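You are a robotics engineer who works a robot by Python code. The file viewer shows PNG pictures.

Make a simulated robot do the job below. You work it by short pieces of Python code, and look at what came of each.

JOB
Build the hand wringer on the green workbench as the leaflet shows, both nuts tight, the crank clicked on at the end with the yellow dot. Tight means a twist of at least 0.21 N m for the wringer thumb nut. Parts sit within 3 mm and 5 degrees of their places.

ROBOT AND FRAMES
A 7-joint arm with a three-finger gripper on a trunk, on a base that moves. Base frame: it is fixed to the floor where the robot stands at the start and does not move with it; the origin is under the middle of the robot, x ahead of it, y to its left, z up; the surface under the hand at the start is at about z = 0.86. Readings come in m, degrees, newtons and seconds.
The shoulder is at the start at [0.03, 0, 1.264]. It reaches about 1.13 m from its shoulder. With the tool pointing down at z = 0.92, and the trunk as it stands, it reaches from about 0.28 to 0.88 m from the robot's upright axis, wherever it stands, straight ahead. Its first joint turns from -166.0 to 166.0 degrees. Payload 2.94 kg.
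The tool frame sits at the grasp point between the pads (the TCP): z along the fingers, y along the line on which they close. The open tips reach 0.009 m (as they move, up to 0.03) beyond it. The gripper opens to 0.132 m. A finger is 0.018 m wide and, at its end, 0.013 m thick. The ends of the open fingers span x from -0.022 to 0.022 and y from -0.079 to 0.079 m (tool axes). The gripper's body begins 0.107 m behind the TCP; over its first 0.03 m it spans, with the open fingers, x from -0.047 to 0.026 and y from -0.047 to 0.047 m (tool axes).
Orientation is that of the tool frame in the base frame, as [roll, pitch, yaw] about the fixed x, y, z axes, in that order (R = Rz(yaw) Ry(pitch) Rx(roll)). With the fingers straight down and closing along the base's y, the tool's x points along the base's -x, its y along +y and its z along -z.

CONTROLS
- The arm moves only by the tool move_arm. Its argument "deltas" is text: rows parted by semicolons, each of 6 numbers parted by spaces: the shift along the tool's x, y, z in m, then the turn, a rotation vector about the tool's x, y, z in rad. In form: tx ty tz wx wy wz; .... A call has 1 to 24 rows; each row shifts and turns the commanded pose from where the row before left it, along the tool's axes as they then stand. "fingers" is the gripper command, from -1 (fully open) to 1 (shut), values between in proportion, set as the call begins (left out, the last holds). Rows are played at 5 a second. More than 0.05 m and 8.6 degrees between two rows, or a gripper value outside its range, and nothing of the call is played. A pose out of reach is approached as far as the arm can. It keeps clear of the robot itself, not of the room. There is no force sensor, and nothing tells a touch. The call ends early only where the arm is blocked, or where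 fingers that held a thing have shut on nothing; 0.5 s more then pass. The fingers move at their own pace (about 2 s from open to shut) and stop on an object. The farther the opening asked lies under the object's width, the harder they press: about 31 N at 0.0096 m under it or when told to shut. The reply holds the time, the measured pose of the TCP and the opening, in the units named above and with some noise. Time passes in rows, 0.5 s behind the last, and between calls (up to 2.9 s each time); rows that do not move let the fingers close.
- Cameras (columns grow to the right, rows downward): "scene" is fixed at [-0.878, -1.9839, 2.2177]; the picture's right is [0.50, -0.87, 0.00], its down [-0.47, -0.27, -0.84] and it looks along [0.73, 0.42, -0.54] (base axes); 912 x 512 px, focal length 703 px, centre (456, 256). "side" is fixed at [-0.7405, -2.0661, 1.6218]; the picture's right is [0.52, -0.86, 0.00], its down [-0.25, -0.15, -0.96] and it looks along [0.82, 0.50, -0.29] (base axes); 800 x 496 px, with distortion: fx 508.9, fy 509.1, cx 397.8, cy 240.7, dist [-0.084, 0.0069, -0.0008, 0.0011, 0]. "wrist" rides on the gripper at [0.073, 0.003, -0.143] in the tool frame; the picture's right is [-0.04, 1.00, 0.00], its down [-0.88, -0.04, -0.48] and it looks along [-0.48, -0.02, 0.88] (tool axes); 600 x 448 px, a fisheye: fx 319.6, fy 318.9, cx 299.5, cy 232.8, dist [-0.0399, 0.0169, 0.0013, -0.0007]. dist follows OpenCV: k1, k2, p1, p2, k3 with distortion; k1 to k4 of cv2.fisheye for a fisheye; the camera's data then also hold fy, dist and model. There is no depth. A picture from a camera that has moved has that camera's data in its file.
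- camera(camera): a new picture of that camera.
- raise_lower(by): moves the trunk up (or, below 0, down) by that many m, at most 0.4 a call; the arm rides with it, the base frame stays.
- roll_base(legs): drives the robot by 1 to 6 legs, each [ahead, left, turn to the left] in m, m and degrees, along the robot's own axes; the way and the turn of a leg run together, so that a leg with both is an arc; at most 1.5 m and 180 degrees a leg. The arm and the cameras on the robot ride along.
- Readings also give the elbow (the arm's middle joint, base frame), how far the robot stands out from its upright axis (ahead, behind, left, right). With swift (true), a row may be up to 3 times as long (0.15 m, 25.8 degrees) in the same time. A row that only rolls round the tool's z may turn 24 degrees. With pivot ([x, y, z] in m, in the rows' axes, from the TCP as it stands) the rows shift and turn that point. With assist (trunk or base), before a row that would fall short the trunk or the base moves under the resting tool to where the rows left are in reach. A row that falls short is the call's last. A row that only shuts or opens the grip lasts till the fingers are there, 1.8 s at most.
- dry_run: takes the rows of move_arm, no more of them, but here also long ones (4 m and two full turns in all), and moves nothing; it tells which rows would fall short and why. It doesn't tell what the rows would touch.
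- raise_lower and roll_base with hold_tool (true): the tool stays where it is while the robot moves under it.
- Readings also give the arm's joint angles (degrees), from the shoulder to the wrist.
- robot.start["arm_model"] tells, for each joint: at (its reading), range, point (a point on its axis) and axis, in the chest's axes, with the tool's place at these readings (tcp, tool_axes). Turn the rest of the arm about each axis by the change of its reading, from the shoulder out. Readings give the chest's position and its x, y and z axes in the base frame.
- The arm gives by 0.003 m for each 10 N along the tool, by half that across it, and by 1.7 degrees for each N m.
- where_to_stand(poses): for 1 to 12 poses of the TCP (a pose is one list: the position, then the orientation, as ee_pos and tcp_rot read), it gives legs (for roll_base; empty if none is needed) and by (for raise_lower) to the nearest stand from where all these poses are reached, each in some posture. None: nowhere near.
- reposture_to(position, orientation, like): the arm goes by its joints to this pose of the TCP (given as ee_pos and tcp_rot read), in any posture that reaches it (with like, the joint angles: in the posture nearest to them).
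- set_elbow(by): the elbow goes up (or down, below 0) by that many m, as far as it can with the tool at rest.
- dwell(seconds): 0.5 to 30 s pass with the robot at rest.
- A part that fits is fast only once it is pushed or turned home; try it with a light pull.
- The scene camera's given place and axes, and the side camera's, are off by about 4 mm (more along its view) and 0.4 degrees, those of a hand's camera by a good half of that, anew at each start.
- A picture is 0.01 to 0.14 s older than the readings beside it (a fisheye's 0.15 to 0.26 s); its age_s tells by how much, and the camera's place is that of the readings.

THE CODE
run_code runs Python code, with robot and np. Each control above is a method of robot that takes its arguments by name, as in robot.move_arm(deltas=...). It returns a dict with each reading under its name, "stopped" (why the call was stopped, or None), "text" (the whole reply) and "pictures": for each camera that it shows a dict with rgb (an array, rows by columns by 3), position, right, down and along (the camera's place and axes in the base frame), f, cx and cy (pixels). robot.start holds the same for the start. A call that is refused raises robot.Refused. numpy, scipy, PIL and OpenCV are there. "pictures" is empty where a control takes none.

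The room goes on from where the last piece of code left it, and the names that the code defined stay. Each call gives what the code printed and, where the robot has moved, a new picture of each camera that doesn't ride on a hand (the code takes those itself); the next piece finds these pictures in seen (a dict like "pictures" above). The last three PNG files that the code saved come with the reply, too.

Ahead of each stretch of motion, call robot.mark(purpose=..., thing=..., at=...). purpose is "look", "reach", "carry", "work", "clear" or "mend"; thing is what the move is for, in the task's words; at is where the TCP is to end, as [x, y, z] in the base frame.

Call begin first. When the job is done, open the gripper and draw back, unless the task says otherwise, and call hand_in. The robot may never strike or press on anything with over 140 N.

Request:
begin()

```text
The code runs in /workdir/runs/start0.
clock: 0.0
ee_pos: [0.4521, 0.2083, 1.2434]
tcp_rot: [-179.9, 0.0, -180.0]
opening: 0.132
joint angles: [-26.1, -2.1, 17.5, 105.7, 0.0, 58.8, 26.1]
elbow: [0.1123, 0.0404, 1.6923]
trunk travel left (down, up): [-0.327, 0.213]
robot x, y, heading: [0.0024, -0.001, 0.0]
stands out: [0.516, 0.27, 0.296, 0.27]
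chest position: [0.0045, 0.0026, 1.2628]
chest axes: [[1.0, 0.0, -0.0031], [0.0, 1.0, -0.0022], [0.0031, 0.0022, 1.0]]
at 0 s; pictures: scene, side
```

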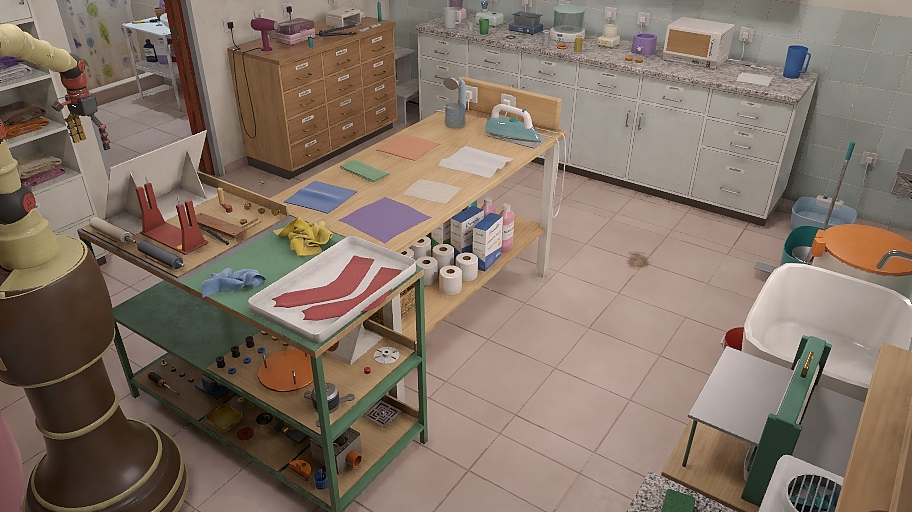

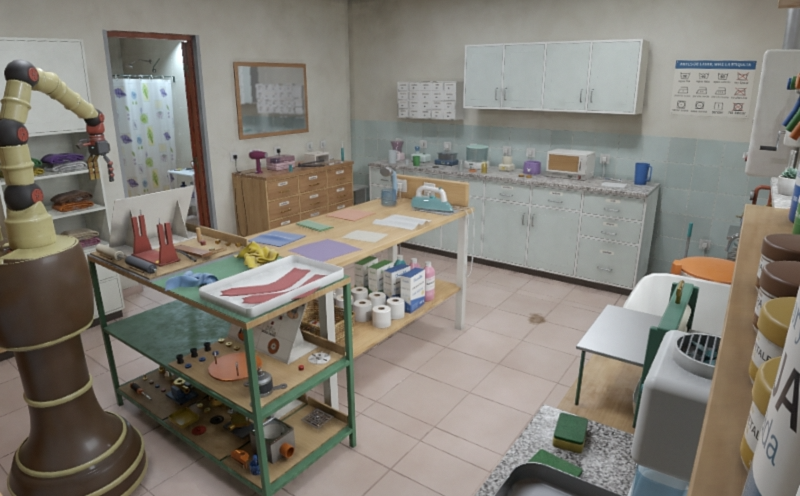

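```python
from PIL import Image
import cv2
print(robot.start.keys())
print(robot.start['arm_model'])
r=robot.camera(camera='wrist')
print(r['text'])
p=r['pictures']['wrist']
print({k:v for k,v in p.items() if k!='rgb'})
w0=p
Image.fromarray(p['rgb']).resize((1500,1120),Image.LANCZOS).save('w.png')
s=robot.start['pictures']['scene']['rgb']
Image.fromarray(s[110:310,60:330]).resize((1350,1000),Image.LANCZOS).save('s.png')
s=robot.start['pictures']['side']['rgb']
Image.fromarray(s[170:310,70:280]).resize((1260,840),Image.LANCZOS).save('d.png')
```

```text
dict_keys(['stopped', 'text', 'clock', 'ee_pos', 'tcp_rot', 'opening', 'joint angles', 'elbow', 'trunk travel left (down, up)', 'robot x, y, heading', 'stands out', 'chest position', 'chest axes', 'pictures', 'arm_model'])
{'at': [-26.07, -2.09, 17.53, 105.66, 0.0, 58.76, 26.06], 'range': [[-164.0, 164.0], [-84.0, 118.0], [-26.0, 95.0], [2.0, 147.0], [-164.0, 164.0], [-115.0, 115.0], [-172.0, 172.0]], 'point': [[0.0266, -0.0024, -0.1768], [0.0261, -0.0028, 0.0012], [0.0181, -0.0069, 0.2246], [0.1069, 0.0365, 0.4294], [0.2279, 0.0957, 0.3972], [0.4442, 0.2016, 0.2531], [0.4446, 0.2018, 0.1831]], 'axis': [[0.0031, 0.0022, -1.0], [-0.4394, 0.8983, 0.0006], [-0.4394, 0.8983, 0.0006], [-0.4394, 0.8983, 0.0006], [0.7707, 0.3774, -0.5134], [-0.4394, 0.8983, 0.0007], [0.0052, 0.0033, -1.0]], 'slides': [False, False, False, False, False, False, False], 'tcp': [0.4456, 0.2025, -0.0149], 'tool_axes': [[-1.0, 0.0, -0.0052], [0.0, 1.0, 0.0033], [0.0052, 0.0033, -1.0]]}
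taken
{'position': array([0.3812, 0.2114, 1.3857]), 'right': array([ 4.360e-02,  9.991e-01, -7.000e-04]), 'down': array([ 0.8789, -0.0381,  0.4756]), 'along': array([ 0.4751, -0.0213, -0.8797]), 'f': 319.6, 'cx': 299.5, 'cy': 232.8, 'fy': 318.9, 'dist': array([-0.0399,  0.0169,  0.0013, -0.0007]), 'model': 'fisheye', 'age_s': 0.18}
at 0 s; pictures: w.png, s.png, d.png
```

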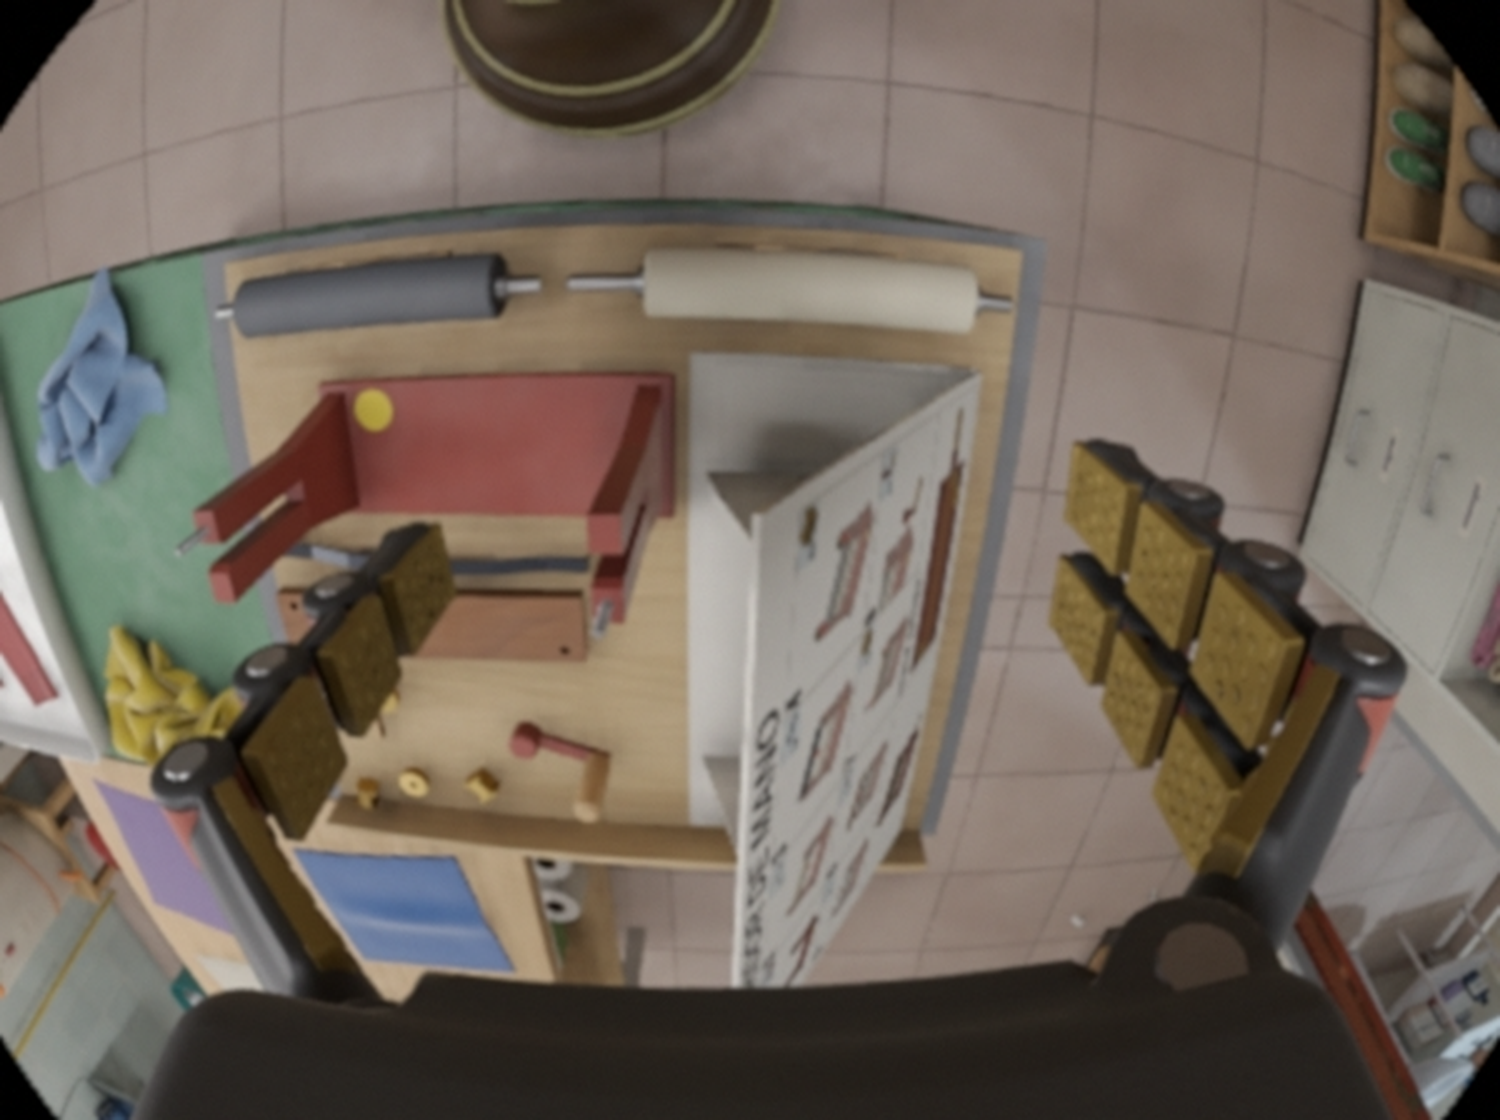

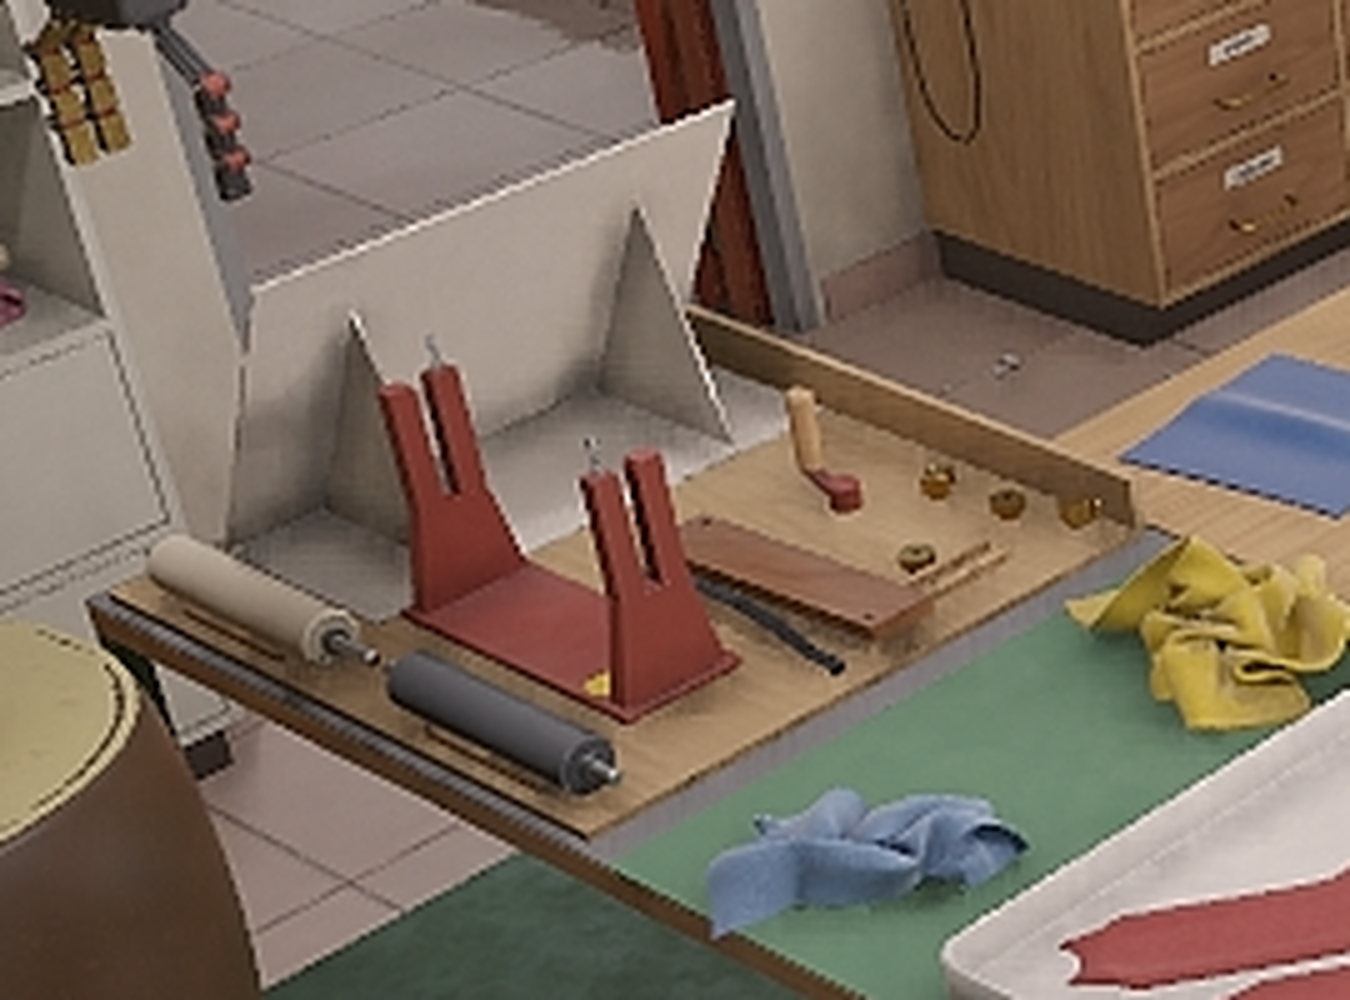

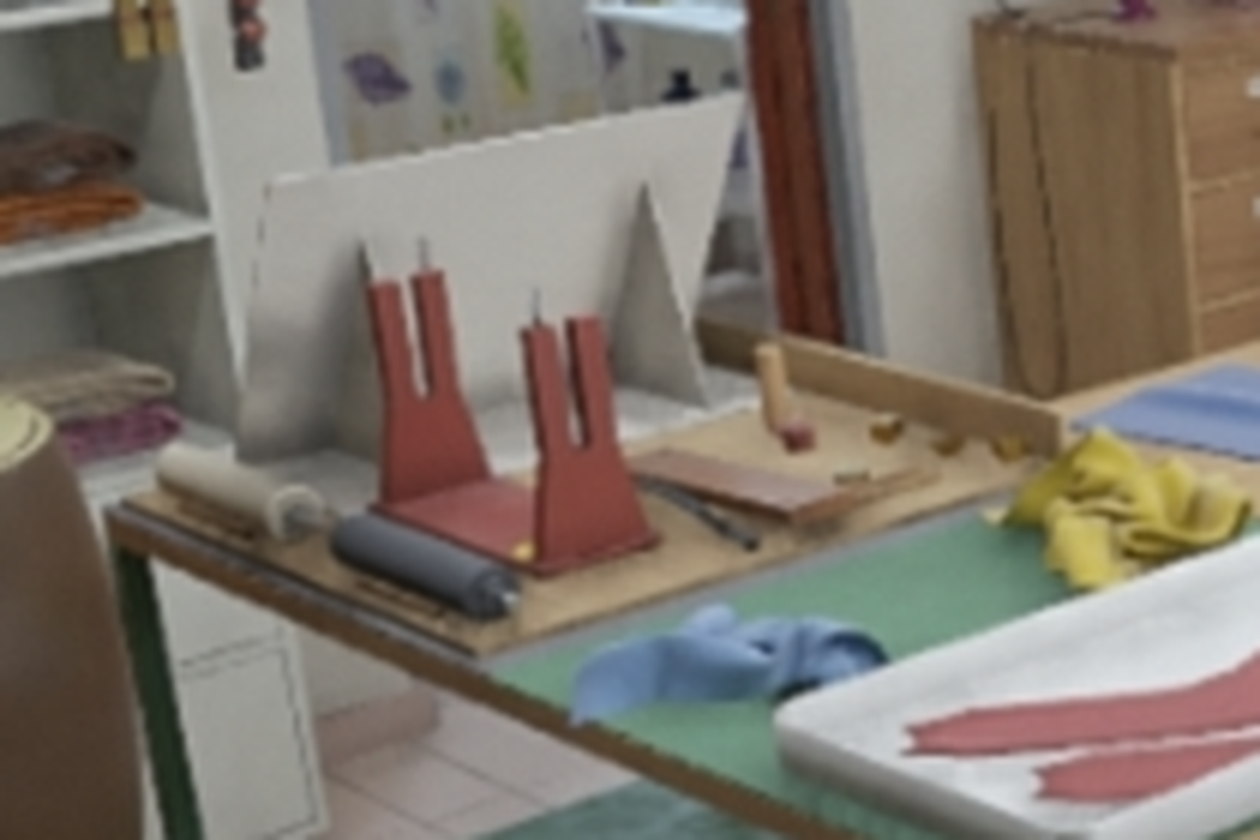

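```python
from scipy.spatial.transform import Rotation as Rot, Slerp
import pickle
np.set_printoptions(precision=4,suppress=True,linewidth=160)
def camR(c):
    M=np.stack([c['right'],c['down'],c['along']],1).astype(float)
    U,S,Vt=np.linalg.svd(M); return U@Vt
def camK(c): return np.array([[c['f'],0,c['cx']],[0,c.get('fy',c['f']),c['cy']],[0,0,1.]])
def ray(c,uv):
    uv=np.array(uv,float).reshape(-1,1,2)
    if c.get('model')=='fisheye': 
        xd=(uv[:,0,0]-c['cx'])/c['f']; yd=(uv[:,0,1]-c['cy'])/c['fy']
        td=np.hypot(xd,yd); t=td.copy(); k=c['dist']
        for i in range(20): t=td/(1+k[0]*t**2+k[1]*t**4+k[2]*t**6+k[3]*t**8)
        s=np.sin(t)/np.maximum(td,1e-9)
        d=np.stack([xd*s,yd*s,np.cos(t)],1)
    else:
        n=cv2.undistortPoints(uv,camK(c),np.array(c.get('dist',np.zeros(5)),float)).reshape(-1,2)
        d=np.c_[n,np.ones(len(n))]
    d=d@camR(c).T
    return np.squeeze(d/np.linalg.norm(d,axis=1,keepdims=True))
def proj(c,P):
    P=np.array(P,float); sh=P.shape[:-1]
    Q=(P.reshape(-1,3)-c['position'])@camR(c)
    if c.get('model')=='fisheye':
        rr=np.hypot(Q[:,0],Q[:,1]); t=np.arctan2(rr,Q[:,2]); k=c['dist']
        td=t*(1+k[0]*t**2+k[1]*t**4+k[2]*t**6+k[3]*t**8)
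        s=td/np.maximum(rr,1e-12)
        uv=np.stack([c['f']*Q[:,0]*s+c['cx'],c['fy']*Q[:,1]*s+c['cy']],1)
    else:
        x=Q[:,0]/Q[:,2];y=Q[:,1]/Q[:,2]
        k=np.array(c.get('dist',np.zeros(5)),float); r2=x*x+y*y
        g=1+k[0]*r2+k[1]*r2**2+k[4]*r2**3
        xd=x*g+2*k[2]*x*y+k[3]*(r2+2*x*x); yd=y*g+k[2]*(r2+2*y*y)+2*k[3]*x*y
        uv=np.stack([c['f']*xd+c['cx'],c.get('fy',c['f'])*yd+c['cy']],1)
    return uv.reshape(sh+(2,))
def onz(c,uv,z):
    d=ray(c,uv); o=np.array(c['position'])
    return o+d*((z-o[2])/d[...,2])[...,None]
def tri(obs):
    A=np.zeros((3,3));b=np.zeros(3)
    for c,uv in obs:
        d=ray(c,uv);M=np.eye(3)-np.outer(d,d)
        A+=M;b+=M@c['position']
    X=np.linalg.solve(A,b)
    return X,[np.round(proj(c,X)-uv,1) for c,uv in obs]
def rect(c,O,U,V,nu,nv,res):
    i,j=np.meshgrid(np.arange(nu),np.arange(nv))
    P=np.array(O)+res*(i[...,None]*np.array(U)+j[...,None]*np.array(V))
    uv=proj(c,P).astype(np.float32)
    return cv2.remap(c['rgb'],uv[...,0],uv[...,1],cv2.INTER_CUBIC)
def snap(cam='wrist',n=6):
    ps=[robot.camera(camera=cam)['pictures'][cam] for i in range(n)]
    c=dict(ps[-1])
    c['rgb']=np.mean([q['rgb'].astype(float) for q in ps],0).round().astype(np.uint8)
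    for k in ['position','right','down','along']: c[k]=np.mean([q[k] for q in ps],0)
    return c
def crop(c,x0,y0,x1,y1,s,name,grid=20,pts=None):
    im=cv2.resize(c['rgb'][y0:y1,x0:x1],None,fx=s,fy=s,interpolation=cv2.INTER_CUBIC).copy()
    if grid:
        for x in range((x0//grid+1)*grid,x1,grid):
            X=int((x-x0+.5)*s); cv2.line(im,(X,0),(X,8),(0,255,255),1); cv2.putText(im,str(x),(X-12,20),0,.4,(0,255,255),1)
            for y in range((y0//grid+1)*grid,y1,grid):
                cv2.circle(im,(X,int((y-y0+.5)*s)),1,(0,255,255),-1)
        for y in range((y0//grid+1)*grid,y1,grid):
            Y=int((y-y0+.5)*s); cv2.line(im,(0,Y),(8,Y),(0,255,255),1); cv2.putText(im,str(y),(10,Y+4),0,.4,(0,255,255),1)
    if pts is not None:
        for uv in proj(c,np.array(pts).reshape(-1,3)):
            cv2.circle(im,(int(round((uv[0]-x0+.5)*s-.5)),int(round((uv[1]-y0+.5)*s-.5))),2,(0,255,0),-1)
    Image.fromarray(im).save(name)
w0=snap('wrist');s0=snap('scene');d0=snap('side')
W=lambda x,y:((x+.5)/2.5-.5,(y+.5)/2.5-.5)
S=lambda x,y:((x+.5)/5-.5+60,(y+.5)/5-.5+110)
D=lambda x,y:((x+.5)/6-.5+70,(y+.5)/6-.5+170)
print('leaf top near',tri([(w0,W(757,515)),(s0,S(252,292)),(d0,D(270,183))]))
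print('leaf bot near',tri([(w0,W(980,372)),(s0,S(226,545))]))
print('stud R tip',tri([(w0,W(180,551)),(s0,S(589,437)),(d0,D(535,288))]))
print('stud L tip',tri([(w0,W(598,635)),(s0,S(431,337)),(d0,D(422,238))]))
print('crank handle top',tri([(w0,W(588,808)),(s0,S(799,394)),(d0,D(767,347))]))
print('crank hub',tri([(w0,W(525,742)),(s0,S(845,485)),(d0,D(798,428))]))
print('nut',tri([(w0,W(413,783)),(s0,S(1007,497))]))
print('board corner',tri([(w0,W(224,263)),(s0,S(590,832)),(d0,D(478,650))]))
print('dot',tri([(w0,W(373,410)),(s0,S(603,685))]))
crop(w0,60,80,330,350,5,'w.png')
```

```text
leaf top near (array([0.4884, 0.2093, 1.1353]), [array([ 0.2, -1.9]), array([ 1.6, -1.3]), array([-1. ,  0.6])])
leaf bot near (array([0.4997, 0.3614, 0.8762]), [array([ 1. , -1.7]), array([ 0.9, -0.3])])
stud R tip (array([ 0.5117, -0.0894,  1.0858]), [array([-0.2, -0. ]), array([ 1.4, -1. ]), array([-1.2,  0.7])])
stud L tip (array([0.5652, 0.1351, 1.0852]), [array([ 0. , -1.6]), array([ 1.1, -1.2]), array([-0.7,  0.6])])
crank handle top (array([0.8177, 0.0638, 0.9445]), [array([-0.6,  1. ]), array([ 0.5, -1.1]), array([-0.8,  1.2])])
crank hub (array([0.7948, 0.004 , 0.8893]), [array([-0.5,  0.9]), array([ 0.5, -1. ]), array([-0.8,  1.1])])
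nut (array([ 0.8442, -0.1177,  0.886 ]), [array([ 0.1, -1. ]), array([ 0.3, -0.5])])
board corner (array([ 0.3726, -0.1795,  0.87  ]), [array([-0.1,  0. ]), array([ 1.2, -1. ]), array([-1.1,  0.8])])
dot (array([ 0.4976, -0.0571,  0.8825]), [array([ 0.9, -2.9]), array([ 1.2, -1. ])])
at 0 s; pictures: w.png
```

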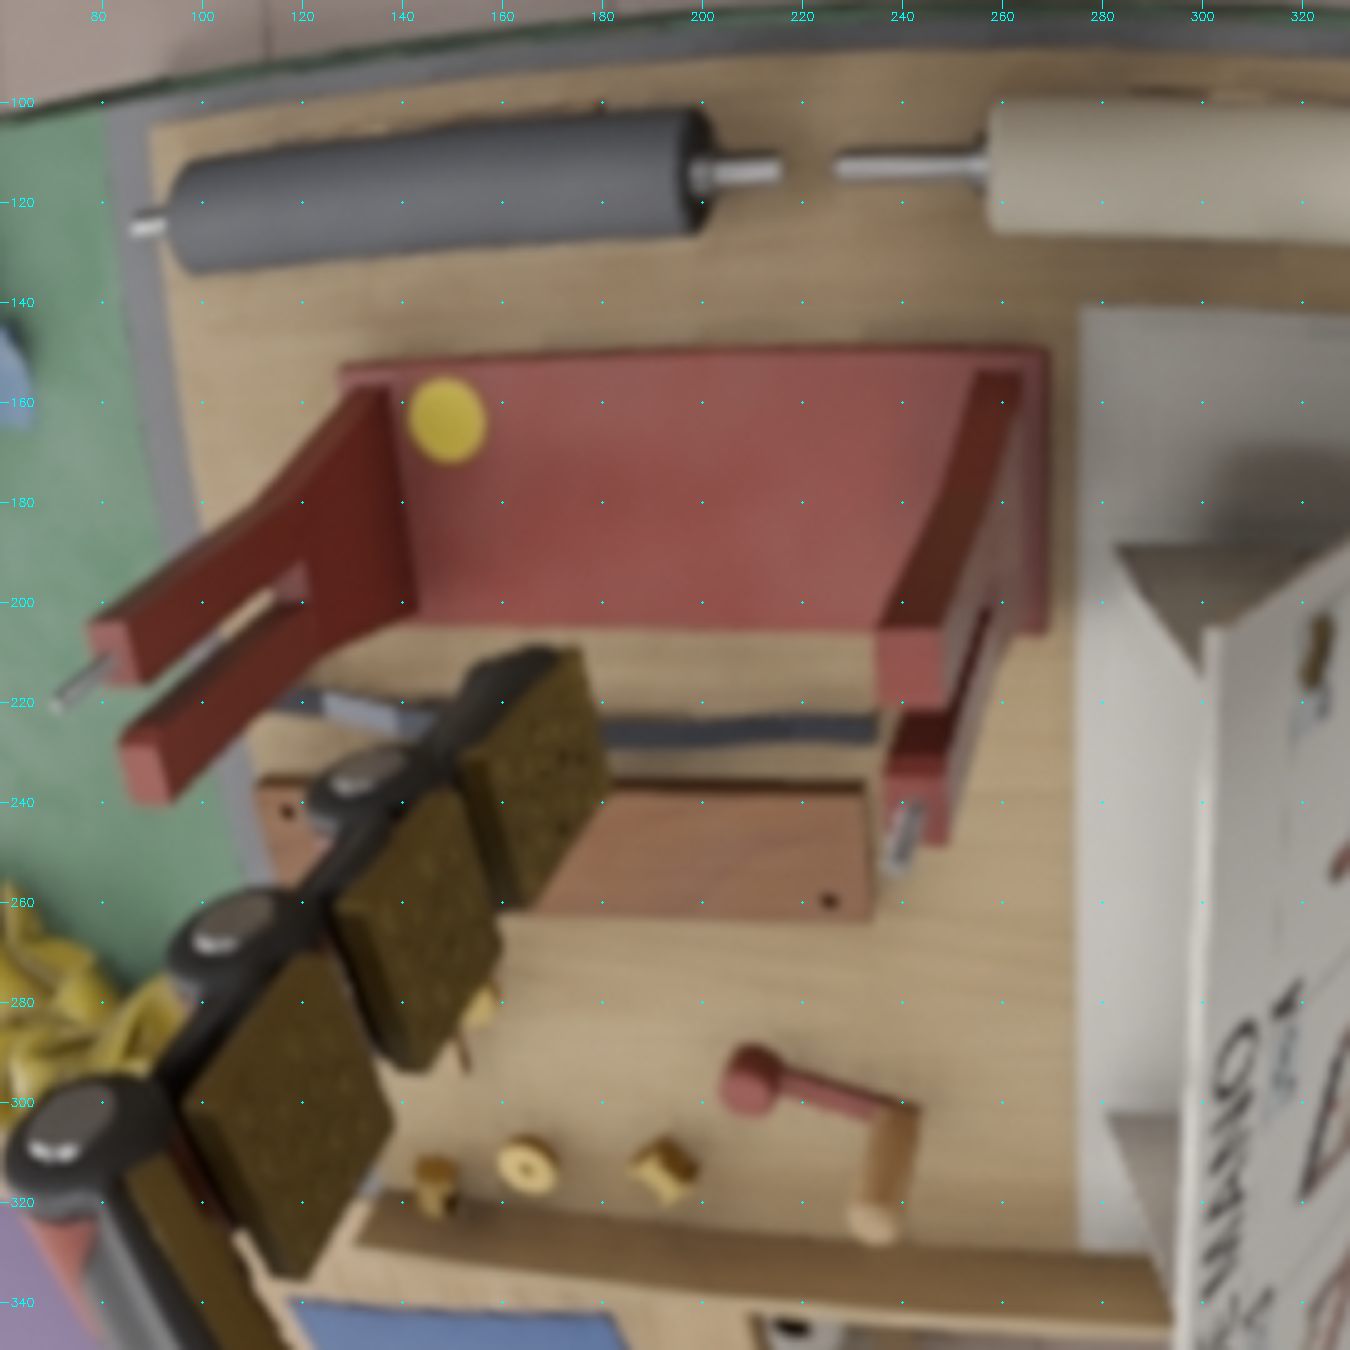

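```python
print(onz(s0,S(733,101),1.135),onz(s0,S(252,292),1.135),onz(w0,W(738,980),1.135),onz(w0,W(757,515),1.135),onz(w0,W(980,372),.876),onz(w0,W(910,830),.876))
A=onz(w0,W(757,515),1.135);B=onz(w0,W(980,372),.876)
U=onz(w0,W(738,980),1.135)-A;U/=np.linalg.norm(U);V=B-A;V-=U*(U@V);print(np.linalg.norm(V));V/=np.linalg.norm(V)
print(U,V)
Image.fromarray(rect(w0,A+U*.45-V*.01,-U,V,1200,820,.0004)).save('l.png')
im=rect(w0,[.95,.45,.875],[0,-1,0],[-1,0,0],1400,1300,.0005)
Image.fromarray(im).save('t.png')
```

```text
[0.8988 0.1736 1.135 ] [0.4791 0.206  1.135 ] [0.7697 0.1878 1.135 ] [0.4903 0.209  1.135 ] [0.5029 0.3599 0.876 ] [0.9242 0.3365 0.876 ]
0.29998838874541833
[ 0.9971 -0.0757  0.    ] [ 0.0382  0.5031 -0.8634]
at 0 s; pictures: l.png, t.png
```

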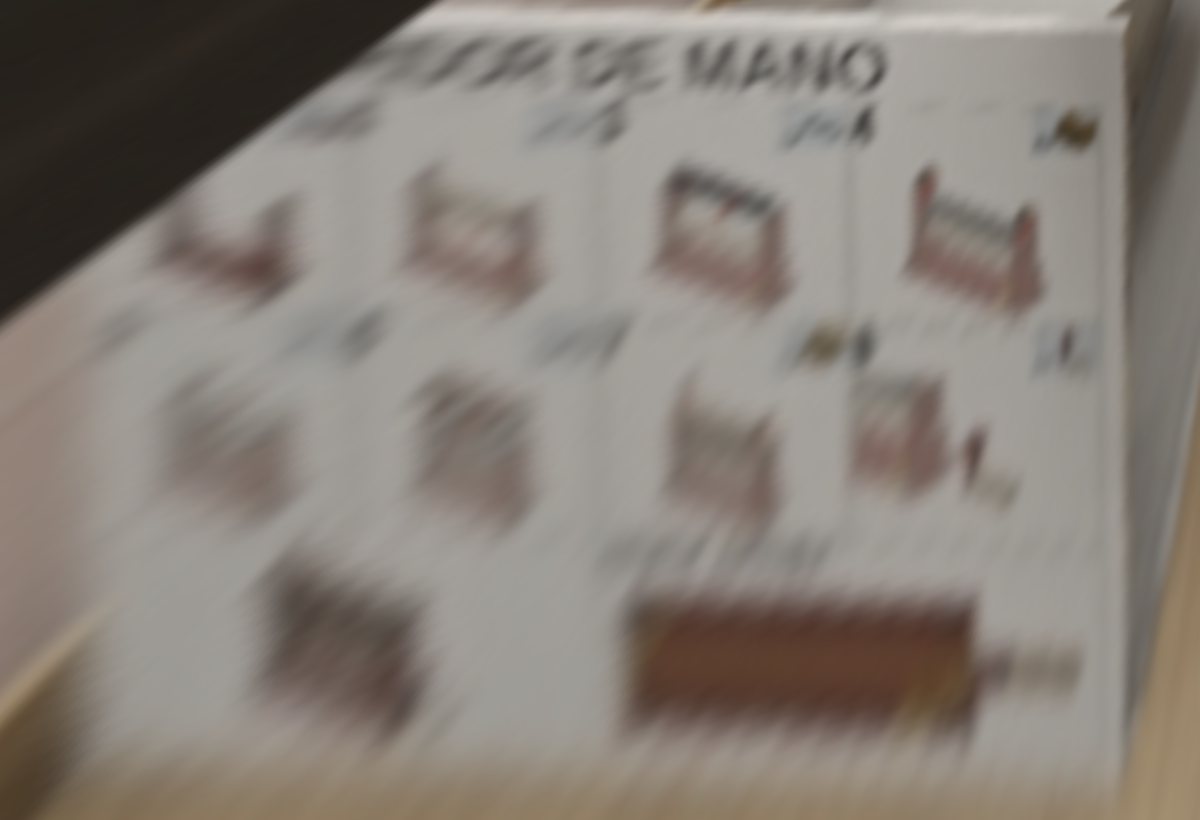

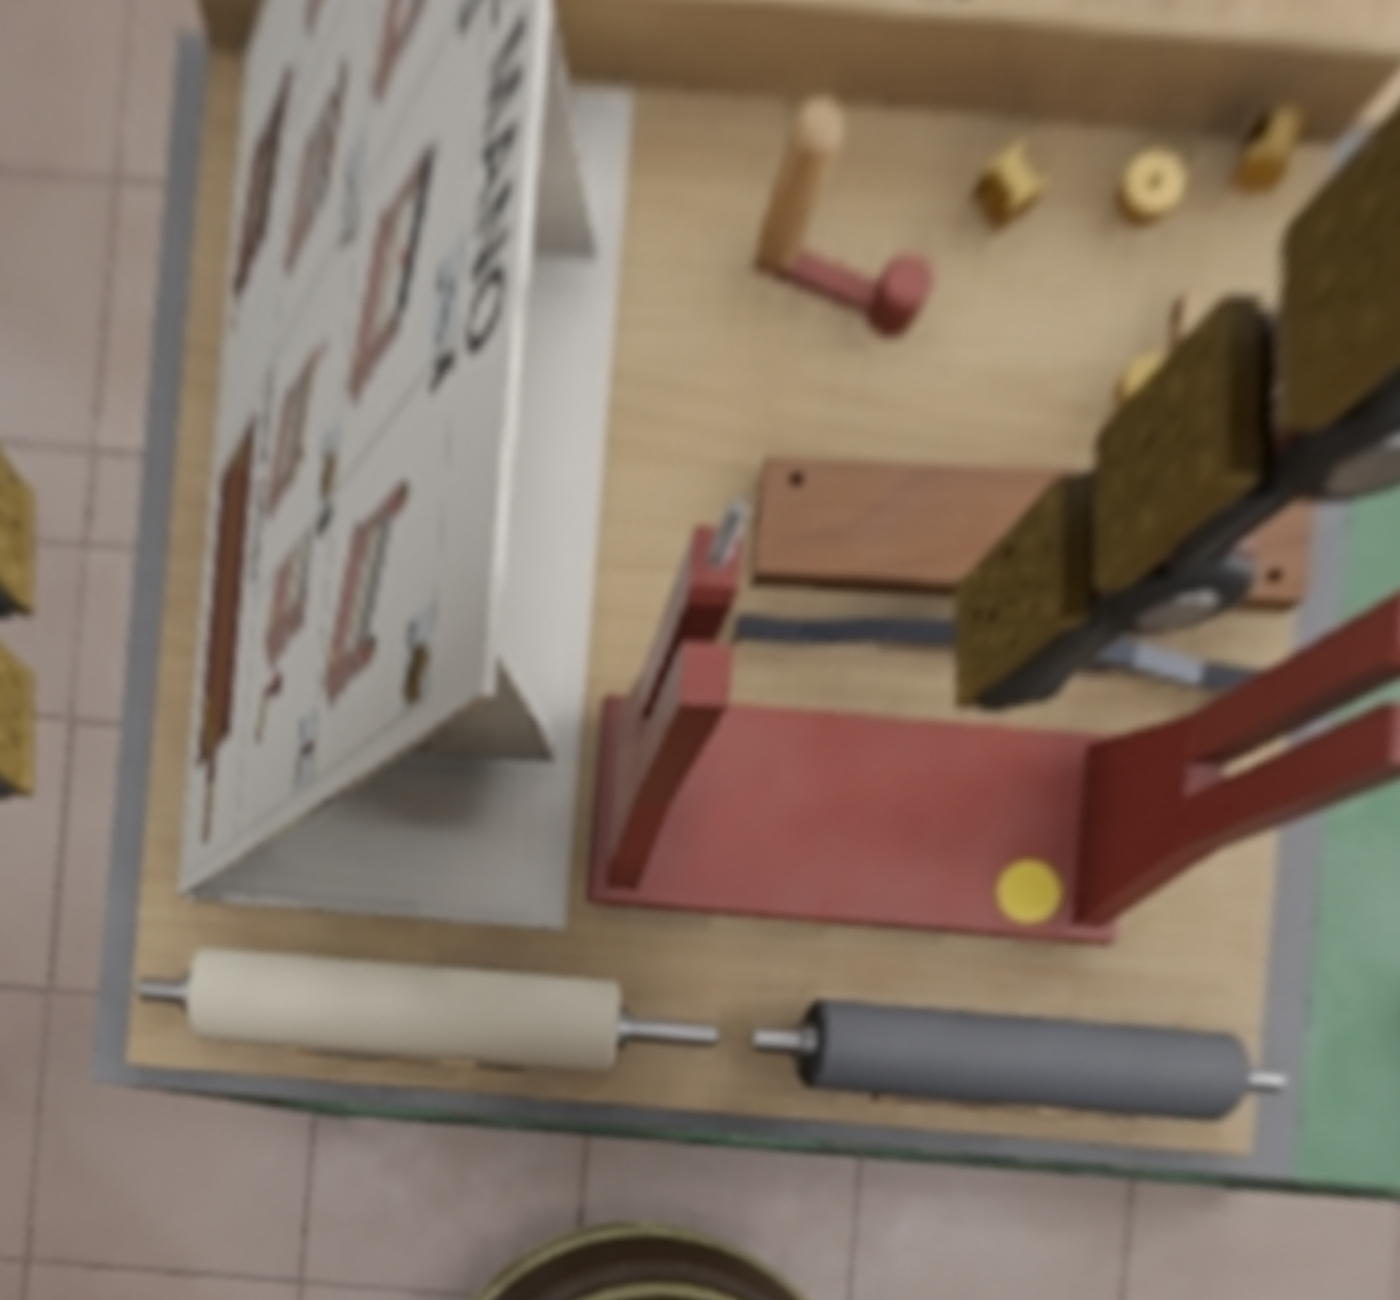

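```python
def Rof(rpy): return Rot.from_euler('xyz',rpy,degrees=True).as_matrix()
def Rz(a): return Rot.from_euler('z',a,degrees=True).as_matrix()
def Ry(a): return Rot.from_euler('y',a,degrees=True).as_matrix()
def Rx(a): return Rot.from_euler('x',a,degrees=True).as_matrix()
def rpy(R): return Rot.from_matrix(R).as_euler('xyz',degrees=True)
R0=np.diag([-1.,1,-1])
def Rdown(yaw,tilt=0): return Rz(yaw)@R0@Ry(-tilt)   # tilt>0: fingers lean the way the camera looks
st={'p':np.array(robot.start['ee_pos']),'R':Rof(robot.start['tcp_rot']),'last':robot.start}
def plan(wps,v=.04,w=8.,wz=20.,blend=.04,ease=True,p0=None,Rs=None):
    P=[np.array(st['p'] if p0 is None else p0,float)];RR=[st['R'] if Rs is None else Rs];vs=[]
    for q in wps:
        P.append(np.array(q[0],float));RR.append(RR[-1] if q[1] is None else q[1]);vs.append(q[2] if len(q)>2 else v)
    pts=[P[0]];rs=[RR[0]];T=[0.]
    for i in range(len(wps)):
        rv=Rot.from_matrix(RR[i].T@RR[i+1]).as_rotvec()
        t=max(np.linalg.norm(P[i+1]-P[i])/vs[i],np.degrees(np.linalg.norm(rv))/w,1e-3)
        for s in np.linspace(0,1,101)[1:]:
            pts.append(P[i]+(P[i+1]-P[i])*s);rs.append(RR[i]@Rot.from_rotvec(rv*s).as_matrix());T.append(T[-1]+t/100)
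    pts=np.array(pts);T=np.array(T)
    for i in range(1,len(wps)):
        la=np.linalg.norm(P[i]-P[i-1]);lb=np.linalg.norm(P[i+1]-P[i])
        b=min(blend,la*.45,lb*.45)
        if b<1e-3: continue
        na=max(1,int(100*b/la));nb=max(1,int(100*b/lb));a0=pts[100*i-na].copy();b0=pts[100*i+nb].copy()
        for k in range(-na,nb+1):
            s=.5+.5*(k/na if k<0 else k/nb)
            pts[100*i+k]=(1-s)**2*a0+2*s*(1-s)*P[i]+s*s*b0
    n=1
    while True:
        wt=np.ones(n)
        if ease and n>=3: wt[0]=.55;wt[-1]=.45
        if wt.sum()>=T[-1]-1e-9: break
        n+=1
    ts=np.cumsum(wt)/wt.sum()*T[-1];ts[-1]=T[-1]
    sl=Slerp(T,Rot.from_matrix(np.array(rs)))
    return [(np.array([np.interp(t,T,pts[:,k]) for k in range(3)]),sl(min(t,T[-1])).as_matrix()) for t in ts]
def rows(poses,p=None,R=None):
    p=st['p'] if p is None else p;R=st['R'] if R is None else R;out=[]
    for q,Q in poses:
        out.append(' '.join('%.6f'%x for x in np.r_[R.T@(q-p),Rot.from_matrix(R.T@Q).as_rotvec()]));p,R=q,Q
    return '; '.join(out)
def report(r):
    e=np.array(r['ee_pos'])-st['p'];er=np.degrees(Rot.from_matrix(Rof(r['tcp_rot'])@st['R'].T).as_rotvec())
    print('t',r['clock'],'pos',r['ee_pos'],'rot',r['tcp_rot'],'open',r['opening'],'| err mm',np.round(e*1000,1),'deg',np.round(er,1),'| q',r['joint angles'],'| stopped',r['stopped'])
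def play(poses,fingers=None,**kw):
    for i in range(0,len(poses),24):
        ch=poses[i:i+24];a=dict(deltas=rows(ch),**kw)
        if fingers is not None and i==0:a['fingers']=float(fingers)
        r=robot.move_arm(**a);st['p'],st['R']=ch[-1];st['last']=r;report(r)
        if r['stopped']: print(r['text']);break
    return r
def go(wps,fingers=None,**kw): return play(plan(wps,**kw),fingers)
def dry(wps):
    R=st['R'];L=[]
    for q in wps:
        R=R if q[1] is None else q[1];L.append((np.array(q[0],float),R))
    print(robot.dry_run(deltas=rows(L))['text'])
def fo(o): return float(np.clip(1-2*o/.132,-1,1))
def grip(f,n=1): return play([(st['p'],st['R'])]*n,f)
def mark(pu,th,at): robot.mark(purpose=pu,thing=th,at=[float(x) for x in at])
camT=np.array([.073,.003,-.143])
RL=Rdown(-94,39);pL=np.array([.655,.482,1.18])-RL@camT
print(pL,RL)
dry([(pL,RL)]);print(len(plan([(pL,RL)])))
r=robot.camera(camera='wrist');print(r.keys())
for i in range(4):
    c=robot.camera(camera='wrist')['pictures']['wrist'];print(c['position'],c['along'],c['right'])
```

```text
[0.6418 0.3358 1.1148] [[ 0.0542  0.9976 -0.0439]
 [ 0.7753 -0.0698 -0.6278]
 [-0.6293  0.     -0.7771]]
every row is in reach
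14
dict_keys(['stopped', 'text', 'taken', 'pictures'])
[0.3812 0.2114 1.3857] [ 0.4751 -0.0213 -0.8797] [ 0.0436  0.9991 -0.0007]
[0.3812 0.2114 1.3857] [ 0.4751 -0.0213 -0.8797] [ 0.0436  0.9991 -0.0007]
[0.3812 0.2114 1.3857] [ 0.4751 -0.0213 -0.8797] [ 0.0436  0.9991 -0.0007]
[0.3812 0.2114 1.3857] [ 0.4751 -0.0213 -0.8797] [ 0.0436  0.9991 -0.0007]
at 0 s; pictures: scene, side
```

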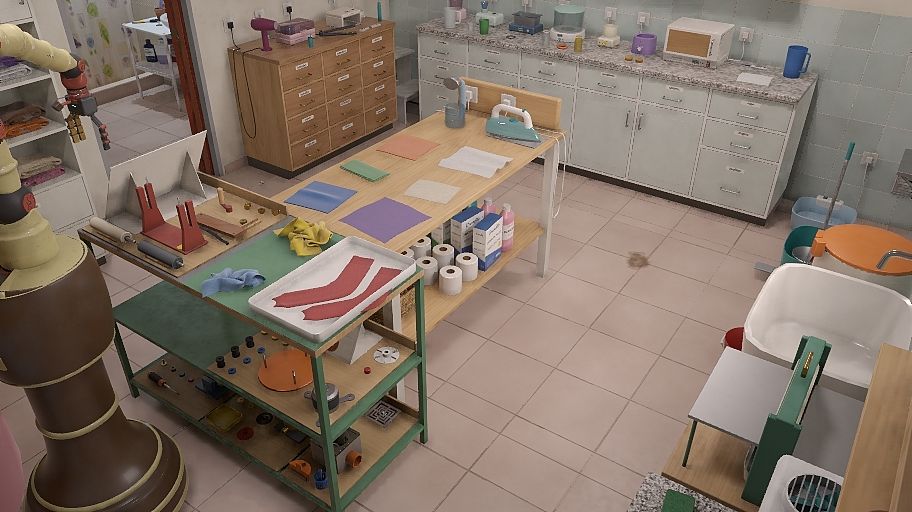

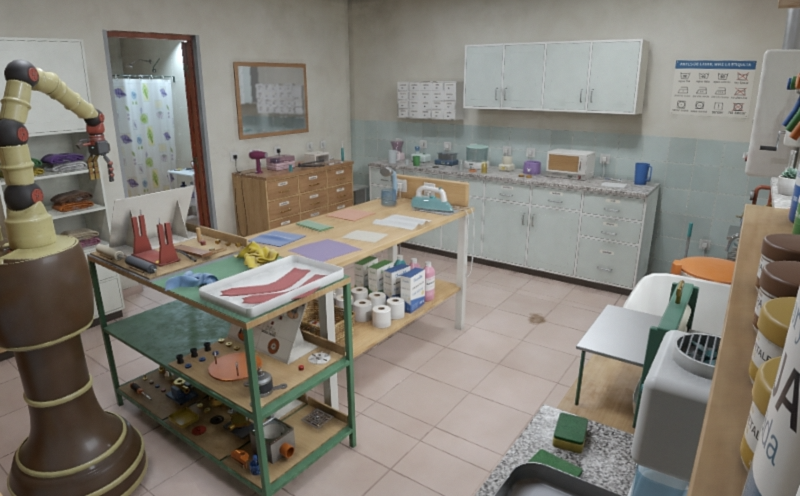

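```python
mark('look','leaflet',pL)
Rm=Slerp([0,1],Rot.from_matrix([st['R'],RL]))(.5).as_matrix()
r=go([([.54,.305,1.215],Rm),(pL,RL)],blend=.07)
w1=snap()
Image.fromarray(w1['rgb'][::-1,::-1]).resize((1500,1120),Image.LANCZOS).save('w.png')
Image.fromarray(rect(w1,A+U*.43-V*.01,-U,V,1500,1080,.0003)).save('l.png')
print(r['text'])
```

```text
t 4.0 pos [0.6423, 0.3329, 1.1142] rot [-179.8, 38.8, 86.1] open 0.132 | err mm [ 0.5 -2.9 -0.6] deg [ 0.2  0.1 -0. ] | q [-38.7, 53.2, 9.9, 51.2, -27.5, 93.5, 137.9] | stopped None
clock: 4.0
ee_pos: [0.6423, 0.3329, 1.1142]
tcp_rot: [-179.8, 38.8, 86.1]
opening: 0.132
joint angles: [-38.7, 53.2, 9.9, 51.2, -27.5, 93.5, 137.9]
elbow: [0.3396, 0.2472, 1.4633]
joints allow a turn about the tool's z of: [30.0, -310.0]
trunk travel left (down, up): [-0.327, 0.213]
robot x, y, heading: [0.0024, -0.001, 0.0]
stands out: [0.735, 0.27, 0.568, 0.27]
chest position: [0.0066, 0.0061, 1.2613]
chest axes: [[1.0, 0.0, -0.0055], [0.0, 1.0, -0.0046], [0.0055, 0.0046, 1.0]]
at 4 s; pictures: scene, side, w.png, l.png
```

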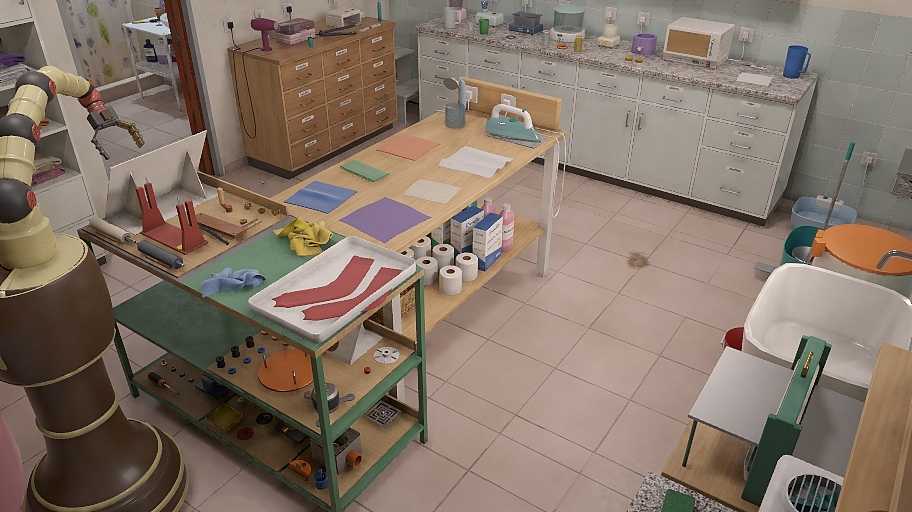

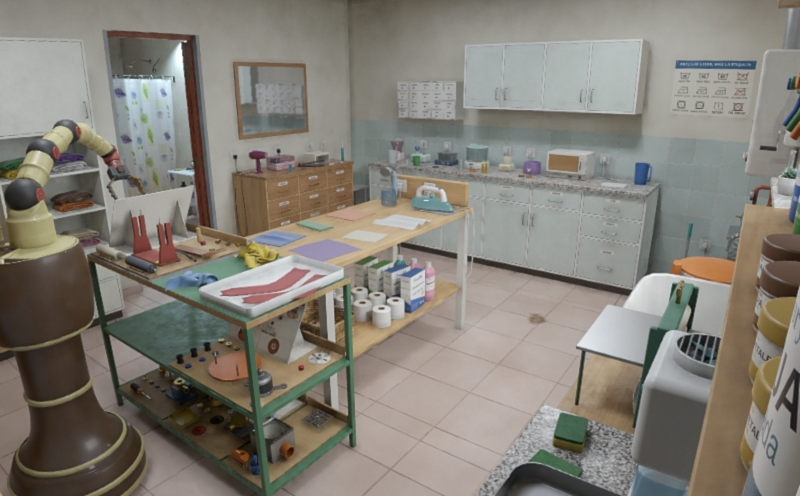

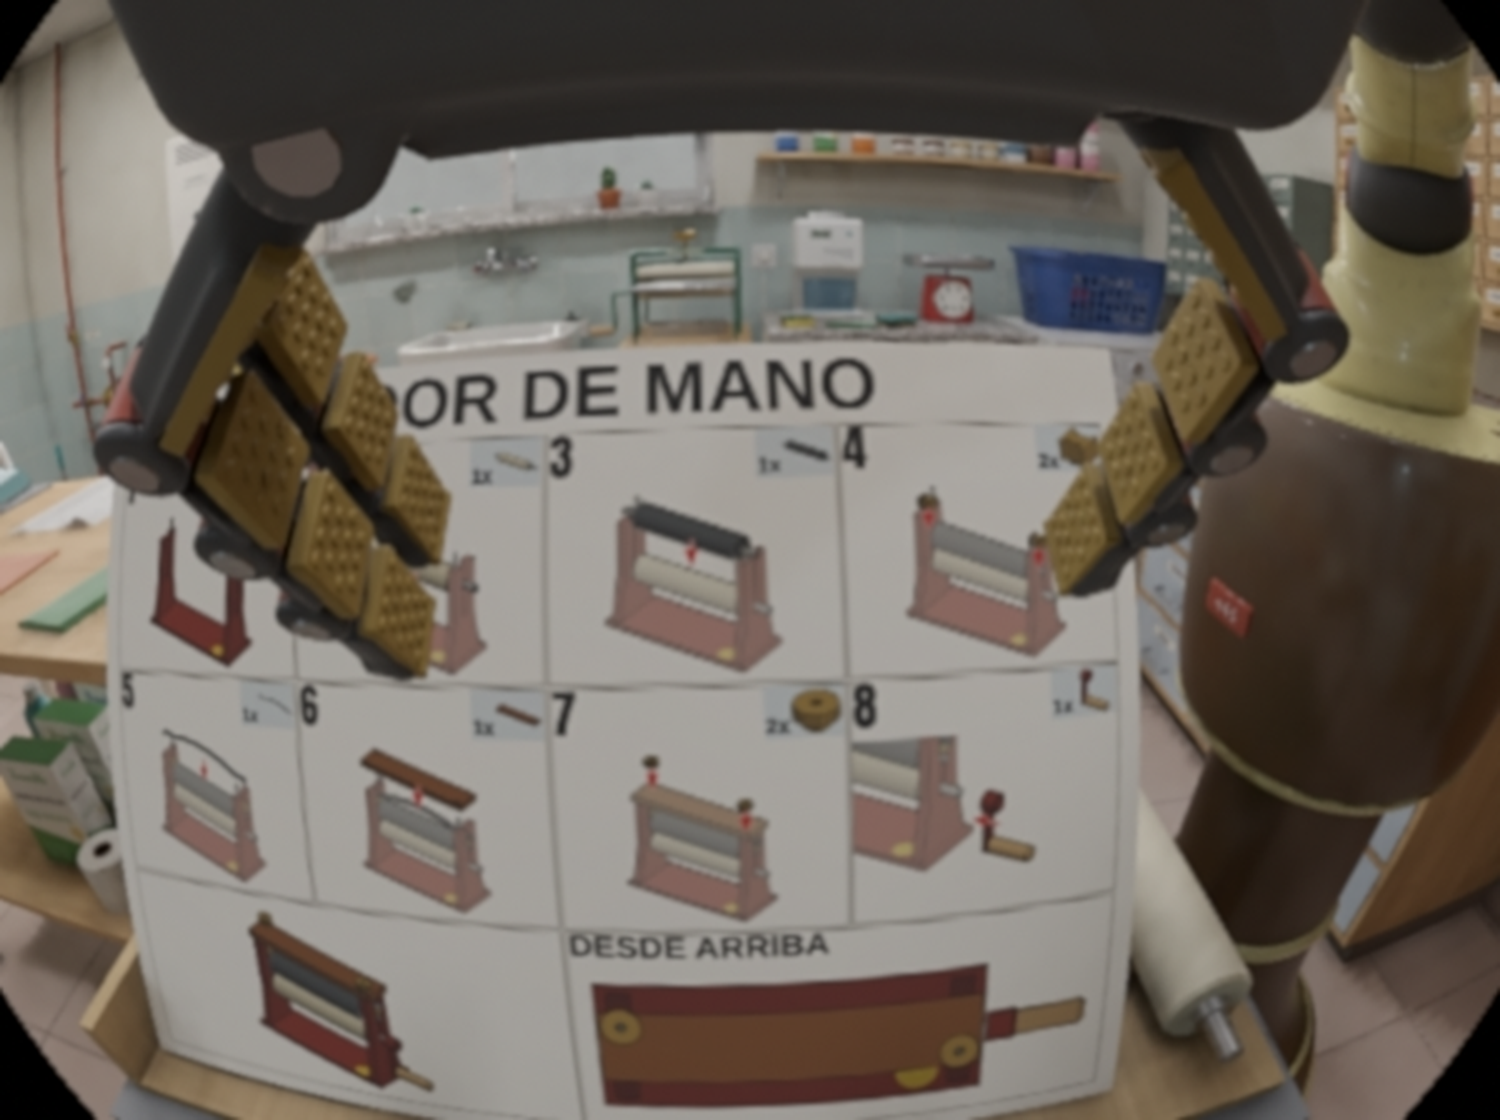

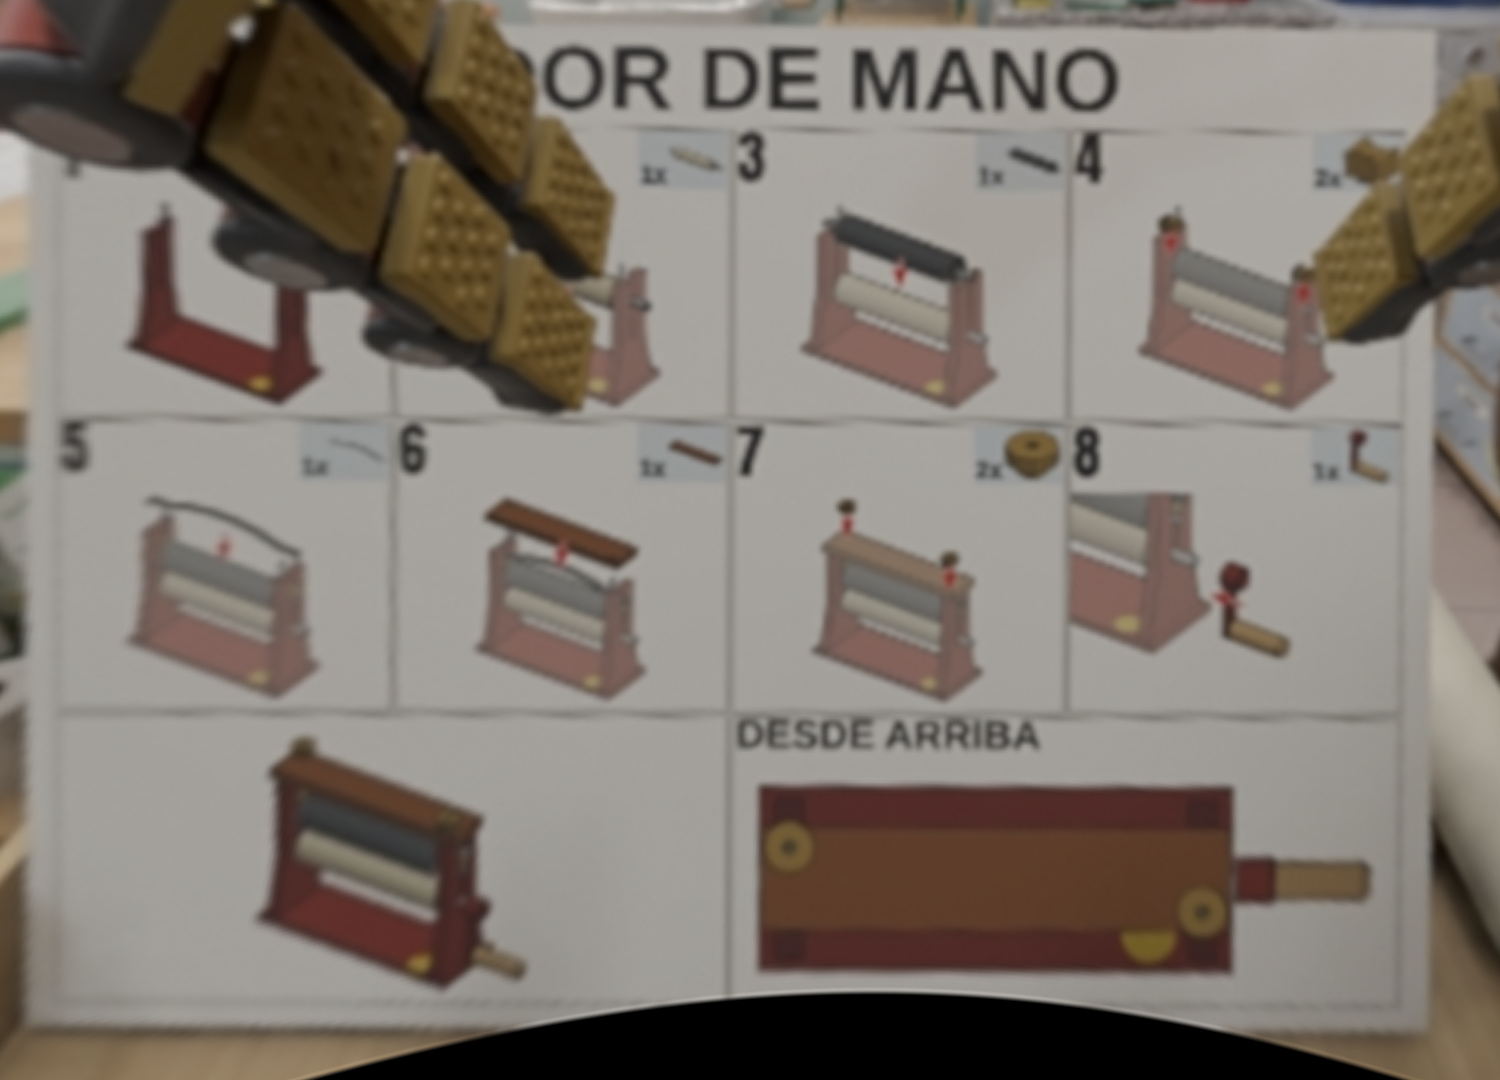

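```python
w1=snap(n=16)
def sharp(c,a=1.5,s=1.2):
    c=dict(c);f=c['rgb'].astype(np.float32);c['rgb']=np.clip(f+a*(f-cv2.GaussianBlur(f,(0,0),s)),0,255).astype(np.uint8);return c
ws=sharp(w1)
def lf(x0,y0,x1,y1,k):
    return rect(ws,A+U*(.43-x0*.0003)+V*(y0*.0003-.01),-U,V,int((x1-x0)*k),int((y1-y0)*k),.0003/k)
Image.fromarray(lf(1070,120,1430,420,4)).save('a.png')
Image.fromarray(lf(730,420,1430,1000,2.1)).save('b.png')
Image.fromarray(lf(60,420,740,1000,2.1)).save('c.png')
print(w1['position'],w1['along'])
```

```text
[0.6551 0.4775 1.1805] [-0.0834 -0.9182 -0.3872]
at 4 s; pictures: a.png, b.png, c.png
```

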